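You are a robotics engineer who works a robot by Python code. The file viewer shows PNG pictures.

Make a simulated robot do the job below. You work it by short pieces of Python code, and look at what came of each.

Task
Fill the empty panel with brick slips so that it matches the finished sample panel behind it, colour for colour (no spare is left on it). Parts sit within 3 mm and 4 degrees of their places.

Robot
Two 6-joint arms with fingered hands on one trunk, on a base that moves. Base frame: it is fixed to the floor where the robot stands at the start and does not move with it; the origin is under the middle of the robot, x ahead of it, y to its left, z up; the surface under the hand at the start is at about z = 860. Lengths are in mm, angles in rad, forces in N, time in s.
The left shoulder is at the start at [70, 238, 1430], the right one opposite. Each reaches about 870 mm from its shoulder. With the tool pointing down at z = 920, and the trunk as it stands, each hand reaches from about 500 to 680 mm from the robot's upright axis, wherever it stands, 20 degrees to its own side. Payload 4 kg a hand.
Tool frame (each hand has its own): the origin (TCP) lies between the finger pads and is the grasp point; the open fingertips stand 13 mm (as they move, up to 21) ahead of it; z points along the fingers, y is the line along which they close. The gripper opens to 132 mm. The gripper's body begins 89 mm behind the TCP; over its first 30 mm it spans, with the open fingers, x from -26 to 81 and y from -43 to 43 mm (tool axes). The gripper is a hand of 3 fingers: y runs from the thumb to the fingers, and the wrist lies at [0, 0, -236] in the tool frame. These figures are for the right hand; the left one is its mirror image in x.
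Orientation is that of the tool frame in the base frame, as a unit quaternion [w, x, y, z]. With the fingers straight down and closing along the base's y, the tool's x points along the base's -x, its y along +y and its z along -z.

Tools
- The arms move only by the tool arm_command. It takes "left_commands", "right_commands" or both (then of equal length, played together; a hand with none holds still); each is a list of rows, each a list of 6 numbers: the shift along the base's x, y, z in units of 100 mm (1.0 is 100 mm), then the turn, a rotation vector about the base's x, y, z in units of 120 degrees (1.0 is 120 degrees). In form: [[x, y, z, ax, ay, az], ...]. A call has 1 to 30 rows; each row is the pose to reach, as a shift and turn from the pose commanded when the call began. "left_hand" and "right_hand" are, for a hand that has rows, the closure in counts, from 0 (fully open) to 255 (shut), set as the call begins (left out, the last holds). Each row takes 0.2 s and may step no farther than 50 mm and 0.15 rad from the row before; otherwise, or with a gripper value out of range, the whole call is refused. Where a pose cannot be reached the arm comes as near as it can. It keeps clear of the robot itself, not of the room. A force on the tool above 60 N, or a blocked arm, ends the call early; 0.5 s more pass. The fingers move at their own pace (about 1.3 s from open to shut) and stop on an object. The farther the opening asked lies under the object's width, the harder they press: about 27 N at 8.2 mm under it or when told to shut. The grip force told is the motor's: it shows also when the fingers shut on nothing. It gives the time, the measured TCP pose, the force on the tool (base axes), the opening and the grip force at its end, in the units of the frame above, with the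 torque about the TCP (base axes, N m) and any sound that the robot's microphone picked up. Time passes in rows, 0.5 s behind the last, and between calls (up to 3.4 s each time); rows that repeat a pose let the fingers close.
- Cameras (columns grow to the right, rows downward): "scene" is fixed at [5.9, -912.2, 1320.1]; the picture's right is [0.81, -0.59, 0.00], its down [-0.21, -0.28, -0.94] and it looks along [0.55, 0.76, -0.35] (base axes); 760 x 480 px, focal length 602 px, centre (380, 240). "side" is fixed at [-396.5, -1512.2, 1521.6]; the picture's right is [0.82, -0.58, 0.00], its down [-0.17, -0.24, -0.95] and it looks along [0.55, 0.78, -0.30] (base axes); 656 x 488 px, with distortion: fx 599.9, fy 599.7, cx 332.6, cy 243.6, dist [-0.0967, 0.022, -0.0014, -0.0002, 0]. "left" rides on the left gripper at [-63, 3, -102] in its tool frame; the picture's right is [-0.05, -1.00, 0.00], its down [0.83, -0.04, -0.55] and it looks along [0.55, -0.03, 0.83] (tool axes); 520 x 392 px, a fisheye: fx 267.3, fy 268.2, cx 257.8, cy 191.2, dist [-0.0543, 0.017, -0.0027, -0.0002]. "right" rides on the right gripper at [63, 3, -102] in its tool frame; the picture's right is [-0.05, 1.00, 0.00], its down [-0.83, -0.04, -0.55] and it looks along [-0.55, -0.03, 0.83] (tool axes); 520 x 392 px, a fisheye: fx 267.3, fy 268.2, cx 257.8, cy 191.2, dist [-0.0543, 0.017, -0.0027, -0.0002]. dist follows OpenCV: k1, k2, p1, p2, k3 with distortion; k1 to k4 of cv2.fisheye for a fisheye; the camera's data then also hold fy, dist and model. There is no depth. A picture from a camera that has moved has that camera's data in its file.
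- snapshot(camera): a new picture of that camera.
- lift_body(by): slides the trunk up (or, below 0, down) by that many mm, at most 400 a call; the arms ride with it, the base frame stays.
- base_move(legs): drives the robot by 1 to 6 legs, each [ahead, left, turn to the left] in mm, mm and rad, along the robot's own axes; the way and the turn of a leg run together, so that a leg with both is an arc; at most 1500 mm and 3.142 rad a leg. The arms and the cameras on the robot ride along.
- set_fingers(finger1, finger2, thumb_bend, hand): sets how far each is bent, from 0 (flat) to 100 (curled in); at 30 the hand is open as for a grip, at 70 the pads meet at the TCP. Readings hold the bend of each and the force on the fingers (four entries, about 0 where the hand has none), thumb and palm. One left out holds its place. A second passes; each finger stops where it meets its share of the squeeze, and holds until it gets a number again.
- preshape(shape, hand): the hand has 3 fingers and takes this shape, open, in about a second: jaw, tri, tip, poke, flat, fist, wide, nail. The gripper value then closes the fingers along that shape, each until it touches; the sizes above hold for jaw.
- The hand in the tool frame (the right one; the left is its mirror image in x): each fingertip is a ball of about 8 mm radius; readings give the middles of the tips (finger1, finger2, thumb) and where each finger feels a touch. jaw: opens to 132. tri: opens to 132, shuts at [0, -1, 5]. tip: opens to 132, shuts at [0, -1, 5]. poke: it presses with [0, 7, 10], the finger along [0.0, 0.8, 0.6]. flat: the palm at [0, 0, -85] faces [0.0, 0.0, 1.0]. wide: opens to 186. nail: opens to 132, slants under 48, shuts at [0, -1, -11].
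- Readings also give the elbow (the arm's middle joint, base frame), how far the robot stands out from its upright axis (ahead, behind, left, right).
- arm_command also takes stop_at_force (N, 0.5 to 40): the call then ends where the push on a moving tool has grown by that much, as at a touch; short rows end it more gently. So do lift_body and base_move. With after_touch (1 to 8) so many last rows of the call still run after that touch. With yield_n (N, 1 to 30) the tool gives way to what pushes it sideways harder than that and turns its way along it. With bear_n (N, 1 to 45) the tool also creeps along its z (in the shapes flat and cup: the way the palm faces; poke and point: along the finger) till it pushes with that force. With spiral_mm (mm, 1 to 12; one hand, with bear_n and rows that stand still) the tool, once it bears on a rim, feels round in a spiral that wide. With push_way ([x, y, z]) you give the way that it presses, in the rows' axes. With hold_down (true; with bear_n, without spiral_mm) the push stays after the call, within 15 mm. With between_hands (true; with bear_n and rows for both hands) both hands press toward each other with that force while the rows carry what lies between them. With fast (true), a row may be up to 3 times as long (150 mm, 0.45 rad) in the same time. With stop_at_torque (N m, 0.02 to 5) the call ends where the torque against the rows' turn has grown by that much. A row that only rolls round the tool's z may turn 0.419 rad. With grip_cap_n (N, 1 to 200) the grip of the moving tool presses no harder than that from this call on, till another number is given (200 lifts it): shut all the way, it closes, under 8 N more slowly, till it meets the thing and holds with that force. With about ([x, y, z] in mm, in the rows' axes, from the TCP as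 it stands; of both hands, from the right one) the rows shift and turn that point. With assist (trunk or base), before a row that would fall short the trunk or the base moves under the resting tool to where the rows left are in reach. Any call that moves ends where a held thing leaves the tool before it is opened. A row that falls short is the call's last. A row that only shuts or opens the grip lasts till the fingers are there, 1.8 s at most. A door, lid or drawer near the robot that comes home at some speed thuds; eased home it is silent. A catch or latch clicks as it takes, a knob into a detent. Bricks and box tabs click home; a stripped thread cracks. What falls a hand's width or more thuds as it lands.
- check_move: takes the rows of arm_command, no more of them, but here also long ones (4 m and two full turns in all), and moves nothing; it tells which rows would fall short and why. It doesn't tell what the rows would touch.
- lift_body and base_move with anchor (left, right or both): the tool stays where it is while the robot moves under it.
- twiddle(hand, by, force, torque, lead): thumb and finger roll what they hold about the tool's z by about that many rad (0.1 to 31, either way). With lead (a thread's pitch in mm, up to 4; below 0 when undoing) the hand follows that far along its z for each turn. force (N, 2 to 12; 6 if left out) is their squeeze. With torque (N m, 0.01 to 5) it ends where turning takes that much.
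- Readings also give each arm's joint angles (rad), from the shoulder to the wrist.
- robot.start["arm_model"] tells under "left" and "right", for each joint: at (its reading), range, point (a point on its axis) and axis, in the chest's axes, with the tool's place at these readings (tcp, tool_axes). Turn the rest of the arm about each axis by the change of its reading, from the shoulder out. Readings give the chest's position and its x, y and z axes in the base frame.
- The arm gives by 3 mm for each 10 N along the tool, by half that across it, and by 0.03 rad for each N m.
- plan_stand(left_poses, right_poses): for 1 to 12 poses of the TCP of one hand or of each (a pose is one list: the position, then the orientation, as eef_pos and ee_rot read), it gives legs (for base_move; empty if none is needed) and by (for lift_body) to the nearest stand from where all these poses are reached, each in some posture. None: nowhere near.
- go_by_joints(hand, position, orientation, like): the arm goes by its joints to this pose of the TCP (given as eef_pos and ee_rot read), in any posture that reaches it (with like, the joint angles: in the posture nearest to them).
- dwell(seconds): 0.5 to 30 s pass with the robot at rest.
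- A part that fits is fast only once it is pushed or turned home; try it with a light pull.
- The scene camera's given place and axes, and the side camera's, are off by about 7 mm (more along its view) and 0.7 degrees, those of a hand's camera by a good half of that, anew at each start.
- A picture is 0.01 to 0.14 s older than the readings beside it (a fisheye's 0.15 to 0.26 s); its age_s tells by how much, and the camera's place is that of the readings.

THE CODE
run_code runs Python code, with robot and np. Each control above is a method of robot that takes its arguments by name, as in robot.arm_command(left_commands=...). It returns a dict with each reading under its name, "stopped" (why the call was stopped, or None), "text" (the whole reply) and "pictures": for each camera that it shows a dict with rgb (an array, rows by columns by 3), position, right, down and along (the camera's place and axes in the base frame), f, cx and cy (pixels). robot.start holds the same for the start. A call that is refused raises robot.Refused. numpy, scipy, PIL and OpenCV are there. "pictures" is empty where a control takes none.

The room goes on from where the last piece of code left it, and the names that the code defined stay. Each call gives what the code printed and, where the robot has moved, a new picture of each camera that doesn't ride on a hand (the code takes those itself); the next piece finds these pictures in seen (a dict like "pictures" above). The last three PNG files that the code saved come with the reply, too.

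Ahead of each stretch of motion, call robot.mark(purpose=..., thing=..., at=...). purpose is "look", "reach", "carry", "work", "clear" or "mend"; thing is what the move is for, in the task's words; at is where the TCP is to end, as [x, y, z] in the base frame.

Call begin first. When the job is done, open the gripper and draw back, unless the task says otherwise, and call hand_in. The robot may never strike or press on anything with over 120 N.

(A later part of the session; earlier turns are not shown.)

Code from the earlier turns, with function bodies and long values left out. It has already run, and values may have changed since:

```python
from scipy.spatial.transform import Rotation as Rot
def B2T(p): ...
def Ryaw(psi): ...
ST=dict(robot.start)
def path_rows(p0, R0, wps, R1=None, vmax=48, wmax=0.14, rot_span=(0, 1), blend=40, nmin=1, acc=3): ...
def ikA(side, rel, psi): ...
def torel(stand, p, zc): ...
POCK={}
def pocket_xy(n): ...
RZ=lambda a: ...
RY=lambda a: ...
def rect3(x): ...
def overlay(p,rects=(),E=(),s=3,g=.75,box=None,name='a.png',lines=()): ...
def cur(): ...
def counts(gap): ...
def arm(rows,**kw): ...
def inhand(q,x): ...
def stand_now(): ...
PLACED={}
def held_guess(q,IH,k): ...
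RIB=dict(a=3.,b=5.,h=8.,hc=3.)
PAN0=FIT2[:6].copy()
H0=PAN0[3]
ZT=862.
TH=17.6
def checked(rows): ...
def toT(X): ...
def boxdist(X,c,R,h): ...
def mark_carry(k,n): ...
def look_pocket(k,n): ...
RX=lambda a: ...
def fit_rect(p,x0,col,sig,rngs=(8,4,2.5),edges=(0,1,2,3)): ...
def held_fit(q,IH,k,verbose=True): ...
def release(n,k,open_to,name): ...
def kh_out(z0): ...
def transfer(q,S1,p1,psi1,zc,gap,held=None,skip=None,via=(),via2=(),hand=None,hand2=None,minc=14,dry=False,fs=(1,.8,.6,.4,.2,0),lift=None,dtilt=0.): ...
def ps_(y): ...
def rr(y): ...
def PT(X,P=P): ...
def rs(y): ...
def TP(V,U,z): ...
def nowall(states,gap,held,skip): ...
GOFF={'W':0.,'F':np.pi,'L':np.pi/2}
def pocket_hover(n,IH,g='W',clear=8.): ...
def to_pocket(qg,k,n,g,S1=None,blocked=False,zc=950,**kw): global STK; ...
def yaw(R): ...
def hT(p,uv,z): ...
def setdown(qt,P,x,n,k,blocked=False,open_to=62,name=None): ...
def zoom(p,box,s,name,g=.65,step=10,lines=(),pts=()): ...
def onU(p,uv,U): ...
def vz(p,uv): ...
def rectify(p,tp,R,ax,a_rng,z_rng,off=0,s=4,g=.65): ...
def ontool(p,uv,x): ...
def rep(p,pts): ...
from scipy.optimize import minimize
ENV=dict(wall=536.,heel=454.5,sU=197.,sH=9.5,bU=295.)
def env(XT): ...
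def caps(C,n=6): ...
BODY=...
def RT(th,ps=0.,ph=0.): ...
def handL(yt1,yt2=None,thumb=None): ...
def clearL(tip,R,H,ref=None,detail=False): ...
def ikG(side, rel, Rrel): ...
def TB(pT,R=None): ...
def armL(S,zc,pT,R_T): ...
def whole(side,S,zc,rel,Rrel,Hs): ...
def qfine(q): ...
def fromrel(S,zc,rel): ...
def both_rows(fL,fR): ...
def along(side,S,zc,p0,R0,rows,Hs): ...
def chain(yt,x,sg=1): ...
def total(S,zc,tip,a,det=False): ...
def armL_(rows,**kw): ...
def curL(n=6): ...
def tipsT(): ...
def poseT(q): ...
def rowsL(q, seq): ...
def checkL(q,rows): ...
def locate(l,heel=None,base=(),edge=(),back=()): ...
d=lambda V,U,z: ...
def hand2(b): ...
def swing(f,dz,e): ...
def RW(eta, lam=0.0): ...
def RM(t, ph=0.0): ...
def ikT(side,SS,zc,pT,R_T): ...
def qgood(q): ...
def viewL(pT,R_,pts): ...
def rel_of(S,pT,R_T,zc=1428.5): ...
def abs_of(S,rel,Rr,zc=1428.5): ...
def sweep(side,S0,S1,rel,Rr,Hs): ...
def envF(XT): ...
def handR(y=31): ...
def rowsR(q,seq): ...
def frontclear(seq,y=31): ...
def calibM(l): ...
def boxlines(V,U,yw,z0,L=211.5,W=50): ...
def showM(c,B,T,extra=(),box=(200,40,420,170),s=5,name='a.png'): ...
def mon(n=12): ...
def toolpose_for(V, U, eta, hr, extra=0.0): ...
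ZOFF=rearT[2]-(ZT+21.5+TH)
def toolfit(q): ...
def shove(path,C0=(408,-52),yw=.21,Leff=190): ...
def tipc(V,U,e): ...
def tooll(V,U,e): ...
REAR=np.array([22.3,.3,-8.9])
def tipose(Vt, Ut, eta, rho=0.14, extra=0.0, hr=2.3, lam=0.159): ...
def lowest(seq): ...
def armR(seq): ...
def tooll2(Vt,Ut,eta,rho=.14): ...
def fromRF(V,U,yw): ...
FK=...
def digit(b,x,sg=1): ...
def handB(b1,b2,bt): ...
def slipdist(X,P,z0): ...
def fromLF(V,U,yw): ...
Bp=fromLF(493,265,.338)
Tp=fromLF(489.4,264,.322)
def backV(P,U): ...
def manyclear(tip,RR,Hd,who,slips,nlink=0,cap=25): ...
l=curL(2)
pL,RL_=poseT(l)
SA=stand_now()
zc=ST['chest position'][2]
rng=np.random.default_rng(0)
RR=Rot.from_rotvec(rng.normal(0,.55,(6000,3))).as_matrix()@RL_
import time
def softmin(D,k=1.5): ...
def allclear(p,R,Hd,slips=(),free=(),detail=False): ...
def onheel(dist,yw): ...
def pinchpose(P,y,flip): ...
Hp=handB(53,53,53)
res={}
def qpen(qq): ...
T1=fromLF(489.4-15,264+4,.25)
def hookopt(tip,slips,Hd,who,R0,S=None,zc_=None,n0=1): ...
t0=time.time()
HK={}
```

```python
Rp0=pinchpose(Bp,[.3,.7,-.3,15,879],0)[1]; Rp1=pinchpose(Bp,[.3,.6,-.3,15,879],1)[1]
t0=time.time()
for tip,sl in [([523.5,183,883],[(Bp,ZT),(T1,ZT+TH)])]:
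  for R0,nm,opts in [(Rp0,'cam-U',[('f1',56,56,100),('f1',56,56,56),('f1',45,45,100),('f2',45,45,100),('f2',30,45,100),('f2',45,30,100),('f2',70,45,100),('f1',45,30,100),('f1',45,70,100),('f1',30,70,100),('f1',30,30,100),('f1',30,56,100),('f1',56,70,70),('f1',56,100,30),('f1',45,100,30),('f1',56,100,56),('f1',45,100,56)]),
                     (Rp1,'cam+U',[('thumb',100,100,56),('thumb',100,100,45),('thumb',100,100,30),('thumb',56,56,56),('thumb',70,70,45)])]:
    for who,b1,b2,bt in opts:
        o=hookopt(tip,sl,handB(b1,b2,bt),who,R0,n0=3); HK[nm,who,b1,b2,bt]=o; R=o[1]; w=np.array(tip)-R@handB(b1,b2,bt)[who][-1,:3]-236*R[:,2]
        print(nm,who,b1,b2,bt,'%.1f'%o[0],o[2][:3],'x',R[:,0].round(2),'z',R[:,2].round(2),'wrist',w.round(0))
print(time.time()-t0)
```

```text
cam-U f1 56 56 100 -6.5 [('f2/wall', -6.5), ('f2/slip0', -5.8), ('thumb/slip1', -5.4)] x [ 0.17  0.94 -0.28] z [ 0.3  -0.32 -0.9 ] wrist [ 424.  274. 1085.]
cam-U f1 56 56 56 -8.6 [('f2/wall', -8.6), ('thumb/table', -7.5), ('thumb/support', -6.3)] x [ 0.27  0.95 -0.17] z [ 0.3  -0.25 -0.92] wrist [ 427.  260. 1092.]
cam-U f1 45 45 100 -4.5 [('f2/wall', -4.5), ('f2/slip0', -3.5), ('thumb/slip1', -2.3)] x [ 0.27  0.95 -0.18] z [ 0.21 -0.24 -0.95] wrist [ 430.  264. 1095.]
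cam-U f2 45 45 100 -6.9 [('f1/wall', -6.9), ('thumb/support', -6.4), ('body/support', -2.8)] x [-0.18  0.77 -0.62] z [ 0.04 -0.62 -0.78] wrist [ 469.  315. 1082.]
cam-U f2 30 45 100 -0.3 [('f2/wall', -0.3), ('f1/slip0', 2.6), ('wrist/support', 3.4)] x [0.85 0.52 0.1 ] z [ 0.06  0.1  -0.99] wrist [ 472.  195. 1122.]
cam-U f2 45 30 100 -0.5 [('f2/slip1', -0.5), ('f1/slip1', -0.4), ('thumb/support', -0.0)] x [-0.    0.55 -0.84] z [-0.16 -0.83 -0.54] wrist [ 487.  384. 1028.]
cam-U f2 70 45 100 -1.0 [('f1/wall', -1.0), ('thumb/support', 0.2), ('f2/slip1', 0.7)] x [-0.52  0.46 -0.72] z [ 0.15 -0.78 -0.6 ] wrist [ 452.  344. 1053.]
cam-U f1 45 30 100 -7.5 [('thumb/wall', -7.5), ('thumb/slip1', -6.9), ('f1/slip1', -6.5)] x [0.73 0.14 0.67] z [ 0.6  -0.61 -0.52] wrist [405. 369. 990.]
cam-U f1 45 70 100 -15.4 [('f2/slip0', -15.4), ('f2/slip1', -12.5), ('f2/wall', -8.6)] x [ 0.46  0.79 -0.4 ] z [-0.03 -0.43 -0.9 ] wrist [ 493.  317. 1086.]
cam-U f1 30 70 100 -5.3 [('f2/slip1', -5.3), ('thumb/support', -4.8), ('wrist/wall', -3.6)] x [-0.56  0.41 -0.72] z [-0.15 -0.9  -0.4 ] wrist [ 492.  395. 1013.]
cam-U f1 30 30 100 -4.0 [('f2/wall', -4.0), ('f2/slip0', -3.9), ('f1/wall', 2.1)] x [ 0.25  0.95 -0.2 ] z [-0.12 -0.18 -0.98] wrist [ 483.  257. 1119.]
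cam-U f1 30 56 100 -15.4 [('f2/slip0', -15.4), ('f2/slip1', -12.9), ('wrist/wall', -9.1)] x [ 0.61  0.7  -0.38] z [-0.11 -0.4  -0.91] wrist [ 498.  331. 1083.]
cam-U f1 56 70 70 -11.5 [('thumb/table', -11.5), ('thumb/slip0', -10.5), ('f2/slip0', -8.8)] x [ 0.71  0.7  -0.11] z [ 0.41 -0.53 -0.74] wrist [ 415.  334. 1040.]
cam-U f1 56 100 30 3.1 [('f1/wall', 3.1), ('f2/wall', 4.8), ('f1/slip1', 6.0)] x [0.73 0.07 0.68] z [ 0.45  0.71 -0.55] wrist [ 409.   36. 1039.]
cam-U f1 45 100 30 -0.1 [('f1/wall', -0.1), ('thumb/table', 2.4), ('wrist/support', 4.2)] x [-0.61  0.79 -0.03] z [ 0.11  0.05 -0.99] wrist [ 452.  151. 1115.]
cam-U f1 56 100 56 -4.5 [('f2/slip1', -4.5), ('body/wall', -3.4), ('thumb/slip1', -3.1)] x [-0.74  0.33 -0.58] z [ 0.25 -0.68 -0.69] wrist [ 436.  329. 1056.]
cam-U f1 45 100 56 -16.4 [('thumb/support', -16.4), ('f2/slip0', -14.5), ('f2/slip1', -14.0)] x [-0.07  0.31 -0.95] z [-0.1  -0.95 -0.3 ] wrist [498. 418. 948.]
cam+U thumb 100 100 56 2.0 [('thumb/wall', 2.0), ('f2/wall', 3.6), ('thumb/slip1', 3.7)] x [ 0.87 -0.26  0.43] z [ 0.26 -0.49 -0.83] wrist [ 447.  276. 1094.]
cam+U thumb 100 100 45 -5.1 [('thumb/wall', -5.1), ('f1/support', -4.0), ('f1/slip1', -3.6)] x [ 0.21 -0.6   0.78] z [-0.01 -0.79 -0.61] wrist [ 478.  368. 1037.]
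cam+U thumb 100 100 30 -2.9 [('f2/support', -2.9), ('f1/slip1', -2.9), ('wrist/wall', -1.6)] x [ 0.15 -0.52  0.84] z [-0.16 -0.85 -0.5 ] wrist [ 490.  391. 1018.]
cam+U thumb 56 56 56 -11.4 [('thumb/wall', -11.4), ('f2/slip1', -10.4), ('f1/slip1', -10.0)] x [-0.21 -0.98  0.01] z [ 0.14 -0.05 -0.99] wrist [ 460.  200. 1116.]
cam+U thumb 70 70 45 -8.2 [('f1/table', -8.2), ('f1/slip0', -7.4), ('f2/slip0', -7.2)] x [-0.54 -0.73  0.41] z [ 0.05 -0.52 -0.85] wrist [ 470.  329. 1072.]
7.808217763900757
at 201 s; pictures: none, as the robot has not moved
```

```python
B2=onheel(66,.262); T2f=onheel(66,.262); T2f[0]-=2; T2r=onheel(38,.262); T2r[0]-=2
print(B2,[(u,round(backV(B2,u),1)) for u in (215,225,235)])
Rp0=pinchpose(B2,[.3,.7,-.3,15,879],0)[1]; Rp1=pinchpose(B2,[.3,.6,-.3,15,879],1)[1]
for nmT,T_ in [('flush',T2f),('recessed',T2r)]:
  for R0,nm,opts in [(Rp0,'cam-U',[('f1',50,50,40),('f1',56,56,30),('f1',40,40,40),('f1',30,30,56),('f1',56,45,40),('f1',65,65,30),('f2',45,45,100),('f2',30,45,100)]),
                     (Rp1,'cam+U',[('thumb',100,100,56),('thumb',40,40,56),('thumb',40,40,40)]),(RL_,'now',[('f1',12,0,100),('f1',30,0,100),('f1',12,45,100)])]:
    for who,b1,b2,bt in opts:
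        tip=[524,228,882]; o=hookopt(tip,[(B2,ZT),(T_,ZT+TH)],handB(b1,b2,bt),who,R0,n0=3); HK[nmT,nm,who,b1,b2,bt]=o; R=o[1]; w=np.array(tip)-R@handB(b1,b2,bt)[who][-1,:3]-236*R[:,2]
        print(nmT,nm,who,b1,b2,bt,'%.1f'%o[0],o[2][:3],'x',R[:,0].round(2),'z',R[:,2].round(2),'wrist',w.round(0))
```

```text
[np.float64(468.6510876629957), np.float64(145.1311926774066), 0.262] [(215, np.float64(513.3)), (225, np.float64(516.0)), (235, np.float64(518.6))]
flush cam-U f1 50 50 40 -2.5 [('f1/wall', -2.5), ('thumb/table', -0.4), ('thumb/support', 1.1)] x [-0.15  0.94 -0.29] z [ 0.18 -0.26 -0.95] wrist [ 440.  295. 1101.]
flush cam-U f1 56 56 30 -6.3 [('f1/wall', -6.3), ('thumb/table', -5.3), ('thumb/support', -4.6)] x [-0.13  0.86 -0.5 ] z [ 0.24 -0.46 -0.86] wrist [ 434.  341. 1077.]
flush cam-U f1 40 40 40 1.4 [('f1/wall', 1.4), ('f1/slip1', 2.9), ('f2/slip0', 2.9)] x [-0.09  0.99 -0.14] z [ 0.09 -0.13 -0.99] wrist [ 443.  266. 1112.]
flush cam-U f1 30 30 56 1.7 [('f1/wall', 1.7), ('f1/slip1', 2.8), ('f2/slip0', 3.1)] x [-0.08  0.99 -0.11] z [-0.11 -0.12 -0.99] wrist [ 475.  264. 1125.]
flush cam-U f1 56 45 40 -8.8 [('f2/wall', -8.8), ('thumb/support', -7.1), ('f1/wall', -5.4)] x [-0.28  0.94 -0.18] z [ 0.25 -0.11 -0.96] wrist [ 432.  257. 1105.]
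flush cam-U f1 65 65 30 -10.4 [('f1/wall', -10.4), ('thumb/table', -9.7), ('thumb/support', -9.2)] x [-0.16  0.83 -0.54] z [ 0.35 -0.47 -0.81] wrist [ 422.  345. 1067.]
flush cam-U f2 45 45 100 0.5 [('f2/wall', 0.5), ('f1/wall', 0.5), ('f2/slip1', 1.5)] x [ 0.    0.92 -0.39] z [ 0.18 -0.38 -0.91] wrist [ 433.  306. 1096.]
flush cam-U f2 30 45 100 1.5 [('f2/wall', 1.5), ('f2/slip1', 2.3), ('f1/slip1', 2.7)] x [ 0.77  0.64 -0.07] z [ 0.17 -0.3  -0.94] wrist [ 444.  328. 1091.]
flush cam+U thumb 100 100 56 1.0 [('thumb/slip1', 1.0), ('thumb/wall', 1.5), ('f1/slip1', 3.2)] x [ 0.86 -0.13  0.49] z [ 0.27 -0.71 -0.65] wrist [ 446.  376. 1057.]
flush cam+U thumb 40 40 56 -2.7 [('thumb/wall', -2.7), ('wrist/support', -1.6), ('f2/table', -1.4)] x [-0.65 -0.75 -0.15] z [ 0.23 -0.   -0.97] wrist [ 446.  249. 1111.]
flush cam+U thumb 40 40 40 1.6 [('thumb/wall', 1.6), ('thumb/slip1', 3.4), ('f2/table', 6.9)] x [-0.63 -0.77 -0.1 ] z [ 0.11  0.04 -0.99] wrist [ 453.  255. 1116.]
flush now f1 12 0 100 -0.9 [('f1/slip1', -0.9), ('f2/wall', 1.4), ('thumb/support', 2.6)] x [-0.4   0.84 -0.37] z [-0.22 -0.48 -0.85] wrist [ 486.  325. 1108.]
flush now f1 30 0 100 -2.6 [('f1/slip1', -2.6), ('thumb/support', -0.9), ('body/wall', -0.8)] x [-0.86  0.24 -0.45] z [ 0.2  -0.65 -0.73] wrist [ 431.  333. 1090.]
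flush now f1 12 45 100 -3.9 [('f1/slip1', -3.9), ('body/wall', -0.1), ('wrist/sample', 1.7)] x [-0.86 -0.41 -0.3 ] z [ 0.51 -0.71 -0.48] wrist [ 395.  333. 1067.]
recessed cam-U f1 50 50 40 -2.5 [('f1/wall', -2.5), ('thumb/table', -0.4), ('thumb/support', 1.0)] x [-0.15  0.94 -0.3 ] z [ 0.18 -0.28 -0.94] wrist [ 440.  298. 1100.]
recessed cam-U f1 56 56 30 -6.3 [('f1/wall', -6.3), ('thumb/table', -5.3), ('thumb/support', -4.7)] x [-0.13  0.86 -0.49] z [ 0.24 -0.45 -0.86] wrist [ 434.  340. 1078.]
recessed cam-U f1 40 40 40 1.5 [('f1/wall', 1.5), ('f2/slip0', 2.7), ('thumb/table', 3.9)] x [-0.1   0.98 -0.17] z [ 0.1  -0.16 -0.98] wrist [ 442.  271. 1111.]
recessed cam-U f1 30 30 56 2.7 [('f1/wall', 2.7), ('f2/slip0', 2.8), ('f2/wall', 3.9)] x [-0.1   0.98 -0.14] z [ 0.   -0.14 -0.99] wrist [ 448.  266. 1118.]
recessed cam-U f1 56 45 40 -8.9 [('f2/wall', -8.9), ('thumb/support', -7.0), ('f1/wall', -5.4)] x [-0.27  0.94 -0.18] z [ 0.25 -0.11 -0.96] wrist [ 432.  256. 1105.]
recessed cam-U f1 65 65 30 -10.4 [('f1/wall', -10.4), ('thumb/table', -9.7), ('thumb/support', -9.2)] x [-0.16  0.83 -0.54] z [ 0.35 -0.47 -0.81] wrist [ 422.  345. 1067.]
recessed cam-U f2 45 45 100 2.7 [('f2/wall', 2.7), ('f1/wall', 4.2), ('f2/slip0', 4.6)] x [ 0.11  0.44 -0.89] z [ 0.36 -0.85 -0.38] wrist [390. 414. 970.]
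recessed cam-U f2 30 45 100 2.4 [('f2/wall', 2.4), ('f1/slip1', 4.3), ('f1/wall', 4.9)] x [ 0.76  0.63 -0.17] z [ 0.27 -0.54 -0.79] wrist [ 420.  378. 1046.]
recessed cam+U thumb 100 100 56 6.3 [('thumb/wall', 6.3), ('f2/slip0', 7.4), ('thumb/slip1', 7.4)] x [-0.76 -0.16 -0.64] z [ 0.63 -0.42 -0.65] wrist [ 377.  356. 1026.]
recessed cam+U thumb 40 40 56 -2.7 [('thumb/wall', -2.7), ('wrist/support', -1.6), ('f2/table', -1.4)] x [-0.65 -0.75 -0.15] z [ 0.23 -0.   -0.97] wrist [ 446.  249. 1111.]
recessed cam+U thumb 40 40 40 4.7 [('thumb/wall', 4.7), ('thumb/slip0', 6.6), ('f1/support', 8.7)] x [0.87 0.23 0.44] z [ 0.47 -0.66 -0.59] wrist [ 402.  344. 1062.]
recessed now f1 12 0 100 3.3 [('f1/wall', 3.3), ('f1/slip1', 3.9), ('body/wall', 6.3)] x [-0.65  0.74  0.16] z [-0.13  0.1  -0.99] wrist [ 477.  151. 1114.]
recessed now f1 30 0 100 -0.4 [('f2/table', -0.4), ('thumb/support', 0.1), ('body/wall', 0.4)] x [-0.87  0.17 -0.46] z [ 0.24 -0.67 -0.7 ] wrist [ 424.  337. 1085.]
recessed now f1 12 45 100 6.9 [('f1/wall', 6.9), ('f1/slip0', 7.9), ('f2/slip1', 11.4)] x [-0.69 -0.69 -0.21] z [ 0.72 -0.68 -0.13] wrist [ 344.  353. 1001.]
at 201 s; pictures: none, as the robot has not moved
```

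```python
print(GOFF,RIB,PLACED,{k:(round(v['v'],1),round(v['u'],1)) for k,v in POCK.items()},[B2T(pocket_xy(n)).round(0) for n in ('4C','5L','5C','4L')])
for V,U,psi,z in [(62,0,0,894),(62,0,0,950),(62,0,np.pi,894),(62,0,-np.pi,894),(150,47,np.pi/2,900),(150,47,np.pi/2,950),(130,90,np.pi/2,900),(70,47,np.pi/2,900),(70,90,np.pi/2,900),(70,0,np.pi/2,900)]:
    print(V,U,round(psi,2),z,ikA('right',torel(SA,TP(V,U,z),zc),psi+H0-SA[2]).round(2))
```

```text
{'W': 0.0, 'F': 3.141592653589793, 'L': 1.5707963267948966} {'a': 3.0, 'b': 5.0, 'h': 8.0, 'hc': 3.0} {'5R': (-0.15, 0.65, 0), '1R': (-0.85, -0.3, -0.005), '3R': (np.float64(0.019082279173855993), np.float64(-0.12305875070475608), np.float64(0.0012989844870629436)), '3L': (-1.1, -0.2, 0.002), '4R': (-0.8110706273432027, 0.7343128296751841, -0.007481586017764349), '5C': (-0.5754068491256994, -0.8679593688900931, -0.006614645713664317)} {'1L': (-2, 1.5), '1C': (-2, 0), '1R': (-2, -1.5), '2LL': (-1, 2.2), '2L': (-1, 1.5), '2C': (-1, 0), '2R': (-1, -1.5), '2RR': (-1, -2.2), '3L': (0, 1.5), '3C': (0, 0), '3R': (0, -1.5), '4LL': (1, 2.2), '4L': (1, 1.5), '4C': (1, 0), '4R': (1, -1.5), '4RR': (1, -2.2), '5L': (2, 1.5), '5C': (2, 0), '5R': (2, -1.5)} [array([62., -0.]), array([125., 168.]), array([125.,   0.]), array([ 62., 168.])]
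62 0 0 894 [[-0.48  0.41 -0.    2.09  0.36 -1.57  0.2 ]]
62 0 0 950 [[-0.48  0.56 -0.    2.26  0.49 -1.68  0.34]]
62 0 3.14 894 [[-0.48  0.41 -0.    2.09  0.36 -1.57 -2.94]]
62 0 -3.14 894 [[-0.48  0.41 -0.    2.09  0.36 -1.57 -2.94]]
150 47 1.57 900 [[-0.17  0.12 -0.    1.91  0.12 -1.74 -1.53]]
150 47 1.57 950 [[-0.15  0.14 -0.    2.05  0.15 -1.9  -1.5 ]]
130 90 1.57 900 [[-0.24 -0.06 -0.    1.97 -0.06 -1.74 -1.6 ]]
70 47 1.57 900 [[-0.43  0.16 -0.    2.12  0.15 -1.68 -1.49]]
70 90 1.57 900 [[-0.43 -0.08 -0.    2.12 -0.07 -1.69 -1.62]]
70 0 1.57 900 [[-0.45  0.41 -0.    2.09  0.37 -1.6  -1.37]]
at 201 s; pictures: none, as the robot has not moved
```

```python
def rearpose(V,U,eta,hr,rho,lam=.159):
    Rp=RZ(eta+.006)@RX(rho)@RY(-(lam-hr/211.5))@Ryaw(np.pi/2); return np.r_[V,U,ZT+hr+25*np.sin(rho)+TH*np.cos(rho)+ZOFF]-Rp@REAR,Rp
W=[(218,44,-.045,2.3,.14),(208,44,-.055,2.6,.10),(195,52,-.05,8,.05),(182,68,-.03,19,.01),(166,84,-.01,24.5,0),(142,92,0,25,0),(116,92,0,25.5,0),(98,91,0,26.6,0),(91,90,0,26.6,0)]
seq=[rearpose(*w) for w in W]; print(frontclear(seq),lowest(seq)); q=cur(); rows=rowsR(q,seq)
print(np.linalg.norm(np.diff(np.r_[np.zeros((1,6)),rows],axis=0)[:,3:],axis=1).max()*np.radians(120))
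robot.mark(purpose='carry',thing='long yellow brick slip, out from under the sample',at=TB(seq[-1][0]).round(0).tolist())
r=arm(checked(rows),stop_at_force=10)
q=cur(); print(poseT(q)); print('rear',toT(q['tp']+q['tR']@REAR)); x,C=toolfit(q); print(ST['right_finger forces'],ST['right_fingertips'])
c=mon(12); showM(c,Bp,Tp,box=(135,45,385,145),s=4)
```

```text
[5.8, 15.3, 27.7, 39.8, 56.1, 80.5, 106.4, 124.4, 131.4] [2.3, 2.8, 8.0, 17.8, 22.5, 22.9, 23.4, 24.5, 24.5]
0.06906959458969521
right t 207.5 pos [519.4 193.  900.4] yaw 1.705 tilt [35.63  6.4 ] F [0.7, 0.1, -0.6] T [0.08, 0.01, -0.01] gap 45.3 grip 27.2 q [-0.318, -0.07, 0.0, 2.056, -0.063, -1.698, -1.632] stop None
(array([115.38,  91.73, 900.19]), array([[-1.  , -0.02,  0.04],
       [-0.02,  1.  ,  0.  ],
       [-0.04,  0.  , -1.  ]]))
rear [[ 92.77  91.46 908.26]]
pusher corners [[93.6, 66.6, 907.3], [94.5, 116.6, 907.1], [304.5, 112.7, 881.7], [303.5, 62.7, 881.9]] eta -0.019 against hand -0.043 rear in hand [[22.1, -24.6, -7.9], [20.0, 25.4, -7.6]] [(0, 11, -0.05, 0.21), (1, 34, -0.01, 0.19), (3, 36, -0.03, 0.26)]
[12.9, 13.7, 0.0, 0.0, 27.0, 0.0] [[12.3, 29.6, 4.8], [-12.6, 28.9, 5.5], [0.3, -31.0, 4.1]]
shift [-0.3 -0.8]
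at 208 s; pictures: scene, side, b.png, a.png
```

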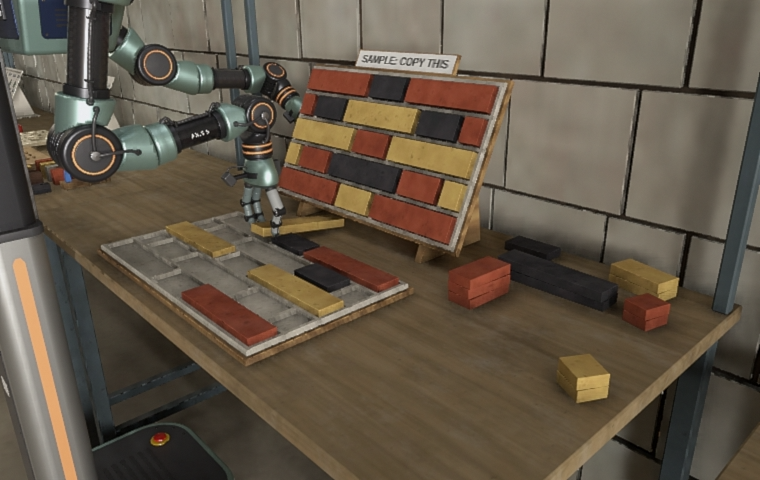

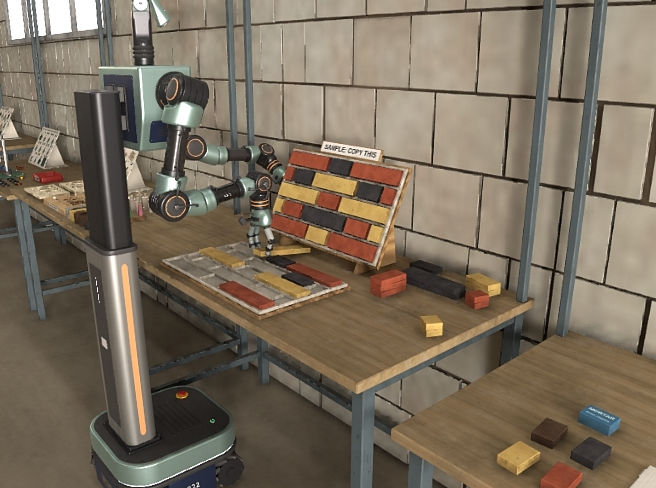

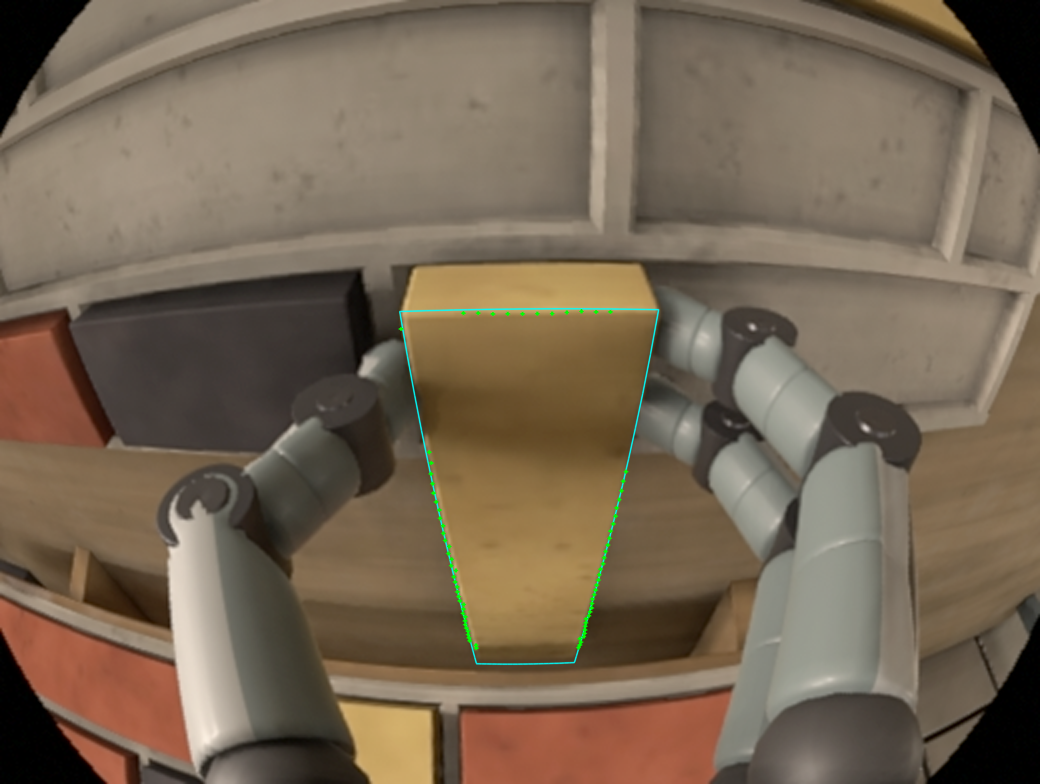

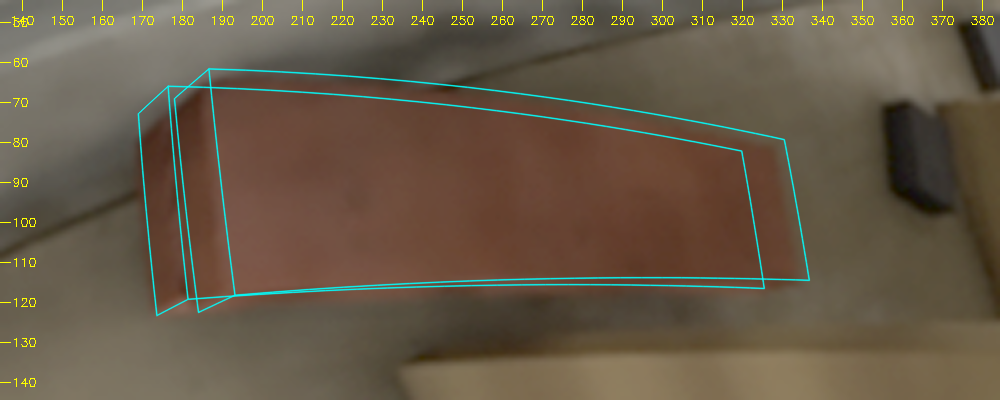

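```python
Cc=C.mean(0); eta=-.019; pit=.127
Rg=RZ(eta+.012)@RY(pit)@Ryaw(np.pi/2); top=np.r_[Cc[:2],ZT+TH+105.75*pit+.6]; pg=top+Rg[:,2]*(8-4.7); print(Cc,pg)
p0,R0=poseT(q); Rm=lambda f:Rot.from_rotvec(Rot.from_matrix(Rg@R0.T).as_rotvec()*f).as_matrix()@R0
robot.mark(purpose='reach',thing='long yellow brick slip, at its middle',at=TB(pg).round(0).tolist())
arm([[0]*6],right_hand=counts(57))
seq=[(p0+[8,0,3.5],Rm(.15)),(np.r_[p0[0]+30,91,905],Rm(.45)),(np.r_[pg[0]-26,90.2,901.5],Rm(.75)),(pg+[-8,0,4],Rm(.95)),(pg,Rg)]
print(frontclear(seq,39))
r=arm(checked(rowsR(q,seq)),right_hand=counts(64))
q=cur(); print(poseT(q))
x0=np.array([*TB(top)[:2],H0+np.pi/2+eta,top[2],211.5,50,0,0]); print(x,x0)
xs,ii,EE=fit_rect(q,np.r_[x0[:6],x[6:]],'Y',[3,3,.05,1.5,.01,.01,.02,.02],rngs=(8,4,2.5)); print(xs,ii); ih=inhand(q,xs); print(ih[0],Rot.from_matrix(ih[1]@Ryaw(0).T@RZ(0)).as_rotvec(),ih[1].round(3)); overlay(q,[rect3(xs)],EE,s=2)
```

```text
[199.04  89.66 894.48] [198.62  89.66 890.36]
right t 209.8 pos [517.7 194.3 900. ] yaw 1.703 tilt [33.91  2.24] F [-0.9, 1.5, 2.1] T [-0.11, 0.02, -0.02] gap 55.8 grip 0.0 q [-0.318, -0.073, 0.0, 2.051, -0.07, -1.695, -1.632] stop None
[121.8, 98.3, 69.0, 48.8, 39.9]
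right t 211.2 pos [602.  199.6 890.6] yaw 1.673 tilt [-133.38  -10.83] F [-0.6, -0.2, 0.5] T [0.02, 0.01, 0.0] gap 63.9 grip 0.1 q [0.065, -0.037, 0.0, 1.646, -0.037, -1.841, -1.571] stop None
(array([198.41,  88.93, 889.78]), array([[-0.99,  0.01, -0.13],
       [ 0.01,  1.  ,  0.  ],
       [ 0.13,  0.  , -0.99]]))
[602.33 200.61   1.66 894.48 211.5   50.     0.12   0.  ] [602.33 200.61   1.66 893.63 211.5   50.     0.     0.  ]
[613.11 202.03   1.66 892.98 211.5   50.     0.13  -0.  ] [(1, 32, 0.07, 0.19), (2, 10, -0.04, 0.12), (3, 41, 0.02, 0.24)]
[-10.96   1.04  -4.69] [-0.   -0.    0.01] [[-0.01  1.    0.01]
 [ 1.    0.01 -0.  ]
 [-0.    0.01 -1.  ]]
at 211 s; pictures: scene, side, a.png
```

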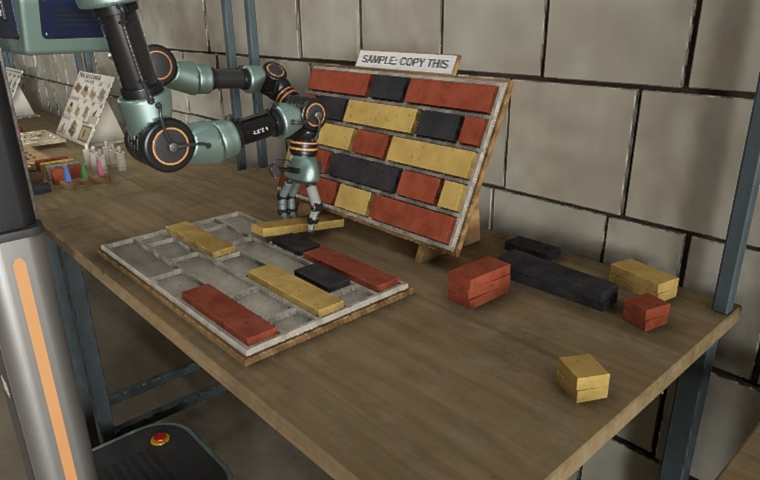

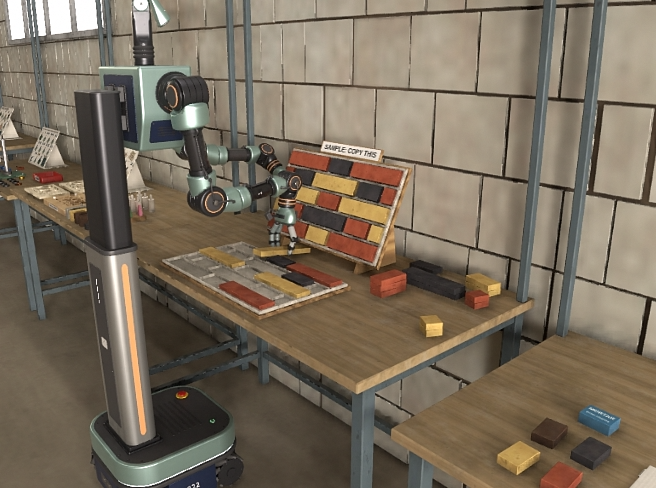

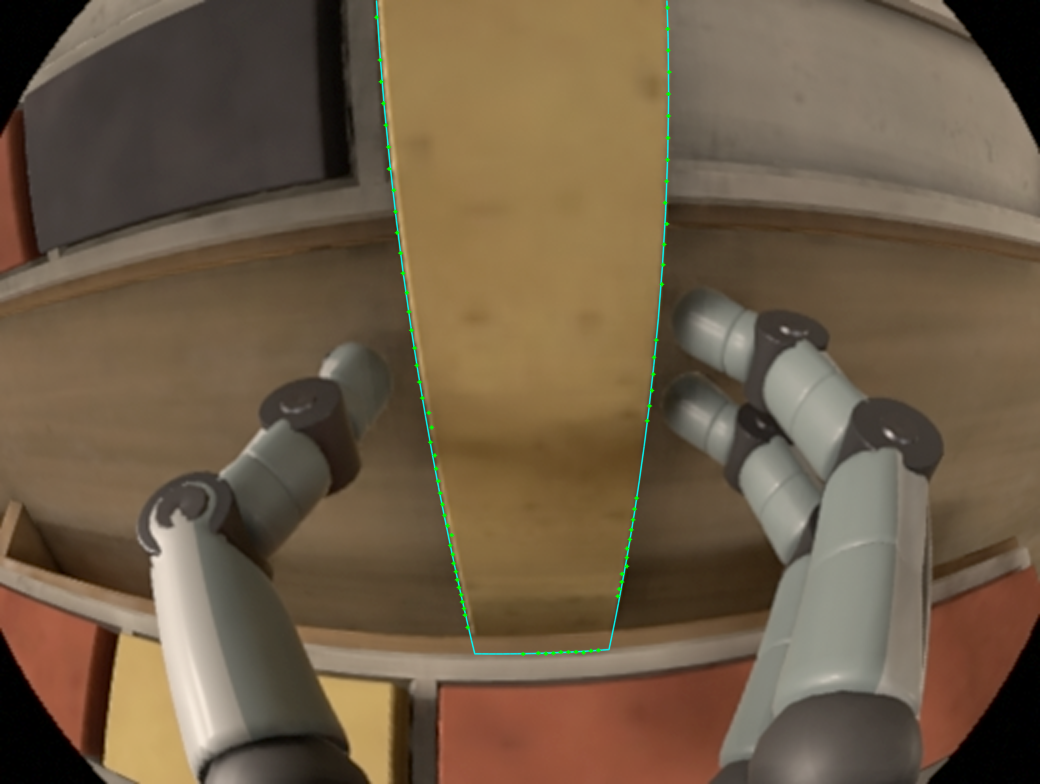

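```python
arm([[0]*6],right_hand=counts(37)); print(ST['right_fingertips'],ST['right_finger forces'])
q=cur(); p0,R0=poseT(q); R1=RZ(-.15)@Ryaw(np.pi/2); Rm=lambda f:Rot.from_rotvec(Rot.from_matrix(R1@R0.T).as_rotvec()*f).as_matrix()@R0
seq=[(p0+[-5,0,4],Rm(0)),(p0+[-22,0,8],Rm(0)),(p0+[-46,-2,13],Rm(.15)),(p0+[-66,-7,23],Rm(.6)),(p0+[-78,-14,33],Rm(1))]
for p,R in seq: print((p+R@[-105.75,0,-4]).round(0),(p+R@[105.75,0,13.6]).round(0),end=' | ')
mark_carry('YL','4C'); r=arm(checked(rowsR(q,seq)))
q=cur(); IH=(np.array([0,0.,-4.]),Ryaw(0)); x0=held_guess(q,IH,'YL'); xg,ig,Eg=fit_rect(q,x0,'Y',[4,3,.04,2.,.01,.01,.006,.01]); IH=inhand(q,xg); print(IH[0],IH[1].round(3),ig,xg); overlay(q,[rect3(xg)],Eg,s=2)
```

```text
right t 212.8 pos [601.6 199.9 890.2] yaw 1.675 tilt [-129.38   -8.75] F [-0.4, -0.1, 0.3] T [0.01, 0.02, 0.03] gap 45.4 grip 27.0 q [0.061, -0.037, 0.0, 1.648, -0.035, -1.84, -1.571] stop None
[[11.5, 31.8, 5.0], [-12.1, 30.6, 4.5], [-0.4, -30.3, 3.0]] [12.5, 12.2, 0.1, 0.1, 24.9, 0.0]
[299.  89. 884.] [ 87.  90. 894.] | [282.  89. 888.] [ 70.  90. 898.] | [258.  84. 895.] [ 46.  90. 901.] | [238.  73. 911.] [ 26.  92. 904.] | [225.  59. 926.] [ 16.  91. 909.] | right t 214.8 pos [524.2 178.6 921. ] yaw 1.533 tilt [-3.96  2.08] F [-1.2, -0.2, -3.8] T [-0.05, 0.06, 0.02] gap 45.4 grip 27.2 q [-0.271, 0.002, 0.0, 2.084, 0.003, -1.812, -1.428] stop None
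[ 1.72 -0.06 -5.04] [[-0.01  1.    0.  ]
 [ 1.    0.01 -0.02]
 [-0.02  0.   -1.  ]] [(1, 32, 0.04, 0.11), (2, 16, 0.05, 0.61), (3, 36, -0.05, 0.31)] [522.78 178.66   1.52 926.39 211.5   50.    -0.    -0.02]
at 215 s; pictures: scene, side, a.png
```

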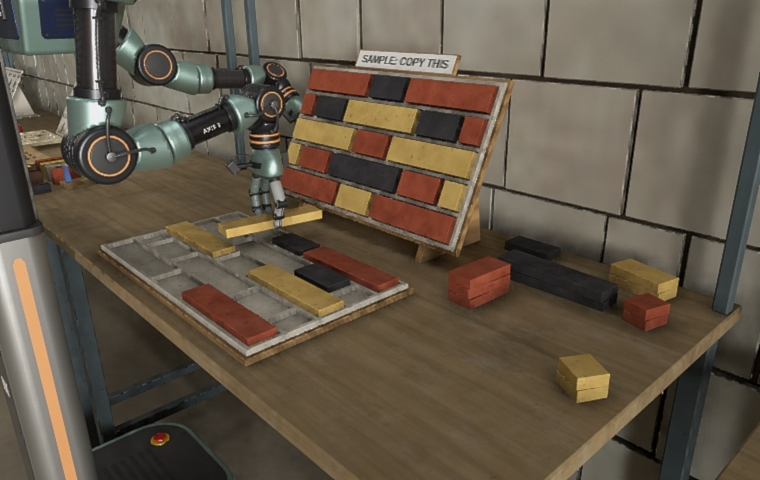

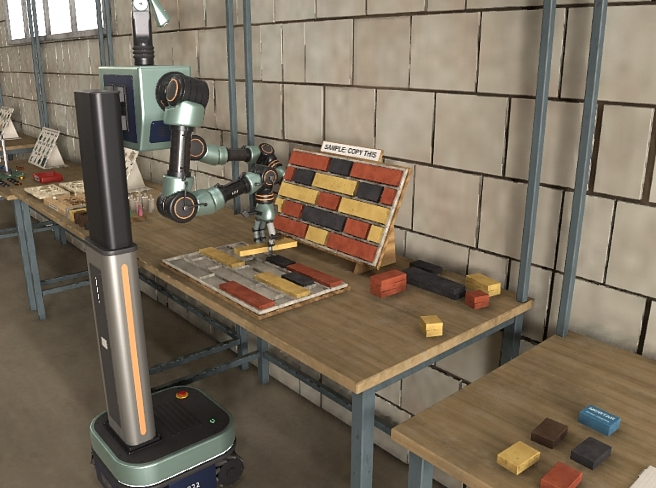

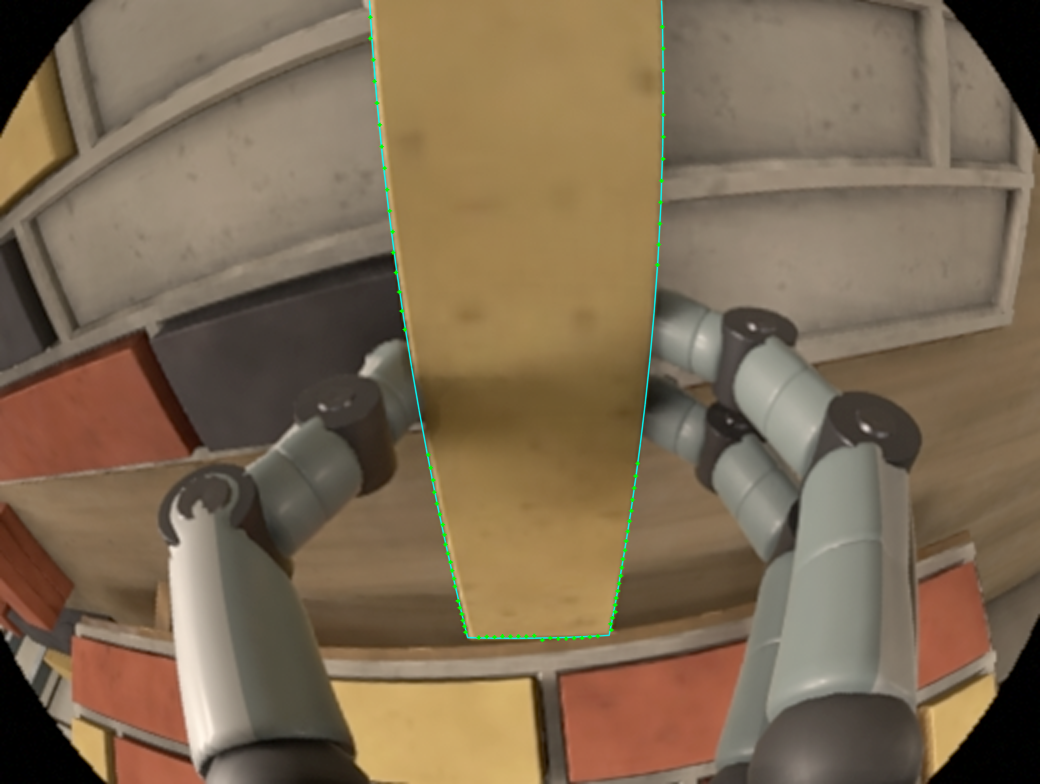

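```python
IH=(np.array([1.3,-.06,-5.]),IH[1])
tgt,psi=pocket_hover('4C',IH,'W',clear=14.); print(toT(tgt),psi)
Rf=RZ(psi-yaw(q['tR']))@q['tR']
rows=path_rows(q['tp'],q['tR'],[np.r_[tgt[:2],q['tp'][2]+1],tgt],np.array([0,0,psi-yaw(q['tR'])]),blend=15,rot_span=(0,.92),wmax=.145); print(len(rows))
r=arm(checked(rows))
qt,P,x,info=look_pocket('YL','4C'); print(info['sd'],x)
```

```text
[[ 62.55  -1.3  906.4 ]] 0.10856762577482716
13
right t 218.5 pos [475.8  95.6 907.4] yaw 0.105 tilt [-1.49  1.34] F [0.2, -0.1, -2.8] T [-0.02, 0.0, 0.01] gap 45.4 grip 26.8 q [-0.489, 0.463, 0.0, 2.145, 0.407, -1.606, 0.246] stop None
panel dV,dU [-0.72  1.38] dz 2.18 dyaw 0.0004 tilt [0.69 0.23] sd [0.3  0.42 0.15] ribs 15 1 slip pts 43 med [0.18, 0.15]
held in hand [-1.47  0.14 -4.09] was [ 1.3  -0.06 -5.  ] yaw in hand -0.0071 pitch,roll [  4.79 -12.93] [(1, 33, 0.05, 0.16), (2, 16, -0.01, 0.28), (3, 39, 0.07, 0.16)]
aim [-1.24  0.98] 0.0105 underside 12.2
[0.3  0.42 0.15 0.   0.   0.   0.53 0.6  0.   0.39 0.6  0.   0.44 0.6  0.   0.4  0.6  0.   0.29 0.6  0.   0.54 0.6  0.  ] [476.67  97.02   0.1  911.77 211.5   50.     0.    -0.01]
at 219 s; pictures: scene, side, b.png
```

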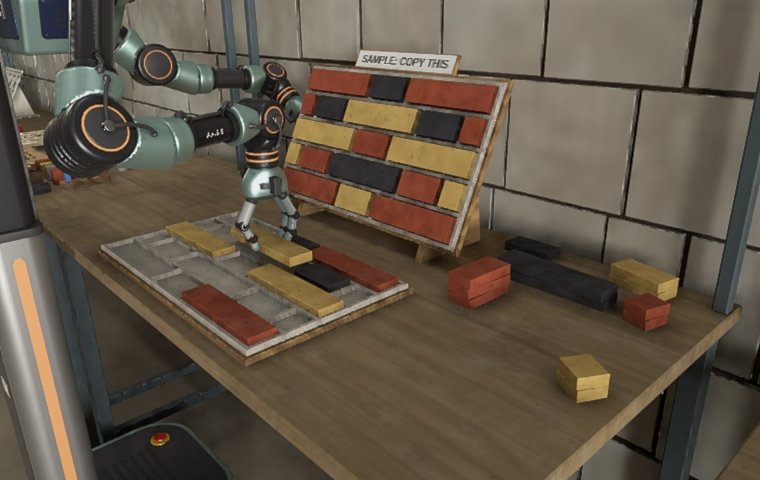

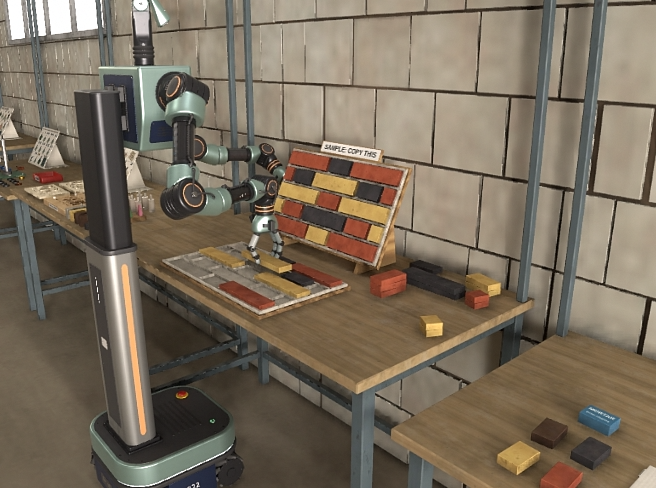

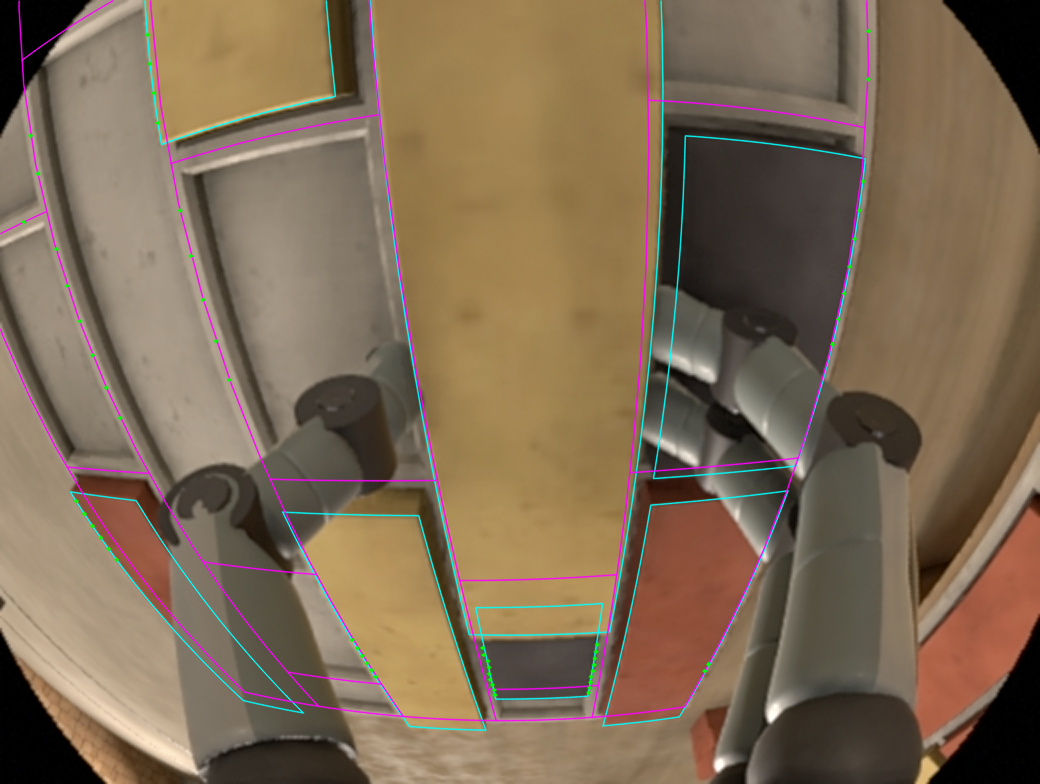

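```python
IH=(np.array([0.,0.1,-4.5]),IH[1])
x,E=held_fit(qt,IH,'YL')
ok=setdown(qt,P,x,'4C','YL',blocked=True,open_to=60); print(ok)
```

```text
held in hand [-1.59  0.14 -4.07] was [ 0.   0.1 -4.5] yaw in hand -0.0071 pitch,roll [  5.14 -12.91] [(1, 33, 0.04, 0.14), (2, 16, 0.0, 0.29), (3, 39, 0.03, 0.17)]
set: shift [-1.37  2.27] 0.0105 dz -2.3 underside then 9.8 over the ribs
right t 219.3 pos [475.4  97.5 905.6] yaw 0.113 tilt [-2.98  2.66] F [-0.2, -0.1, -3.5] T [-0.04, 0.01, 0.0] gap 45.4 grip 26.9 q [-0.489, 0.45, 0.0, 2.142, 0.398, -1.607, 0.229] stop None
panel dV,dU [-1.33 -0.36] dz 0.47 dyaw -0.0009 tilt [0.86 0.81] sd [0.31 0.42 0.16] ribs 15 1 slip pts 43 med [0.23, 0.16]
held in hand [-1.51  0.09 -4.03] was [ 0.   0.1 -4.5] yaw in hand -0.0071 pitch,roll [  4.79 -11.23] [(1, 33, 0.01, 0.11), (2, 16, -0.05, 0.39), (3, 39, 0.03, 0.19)]
left over [-0.41 -1.14] 0.0016 underside 11.7
right t 220.5 pos [475.3  97.9 905.4] yaw 0.116 tilt [-2.99  2.66] F [0.8, -0.3, 0.2] T [-0.01, 0.0, 0.0] gap 59.5 grip 0.0 q [-0.489, 0.447, 0.0, 2.142, 0.394, -1.607, 0.227] stop None
panel dV,dU [-1.45 -0.04] dz 1.15 dyaw 0.0006 tilt [0.87 1.17] sd [0.31 0.4  0.15] ribs 14 1 slip pts 109 med [0.23, 0.23]
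laid 4C [-0.9  -1.31 -0.  ] -0.0032
  own fit dz 0.5 [-0.89 -0.58] [(1, 45, -0.0, 0.12), (2, 16, 0.04, 0.15), (3, 45, 0.01, 0.15)]
True
at 221 s; pictures: scene, side, a.png
```

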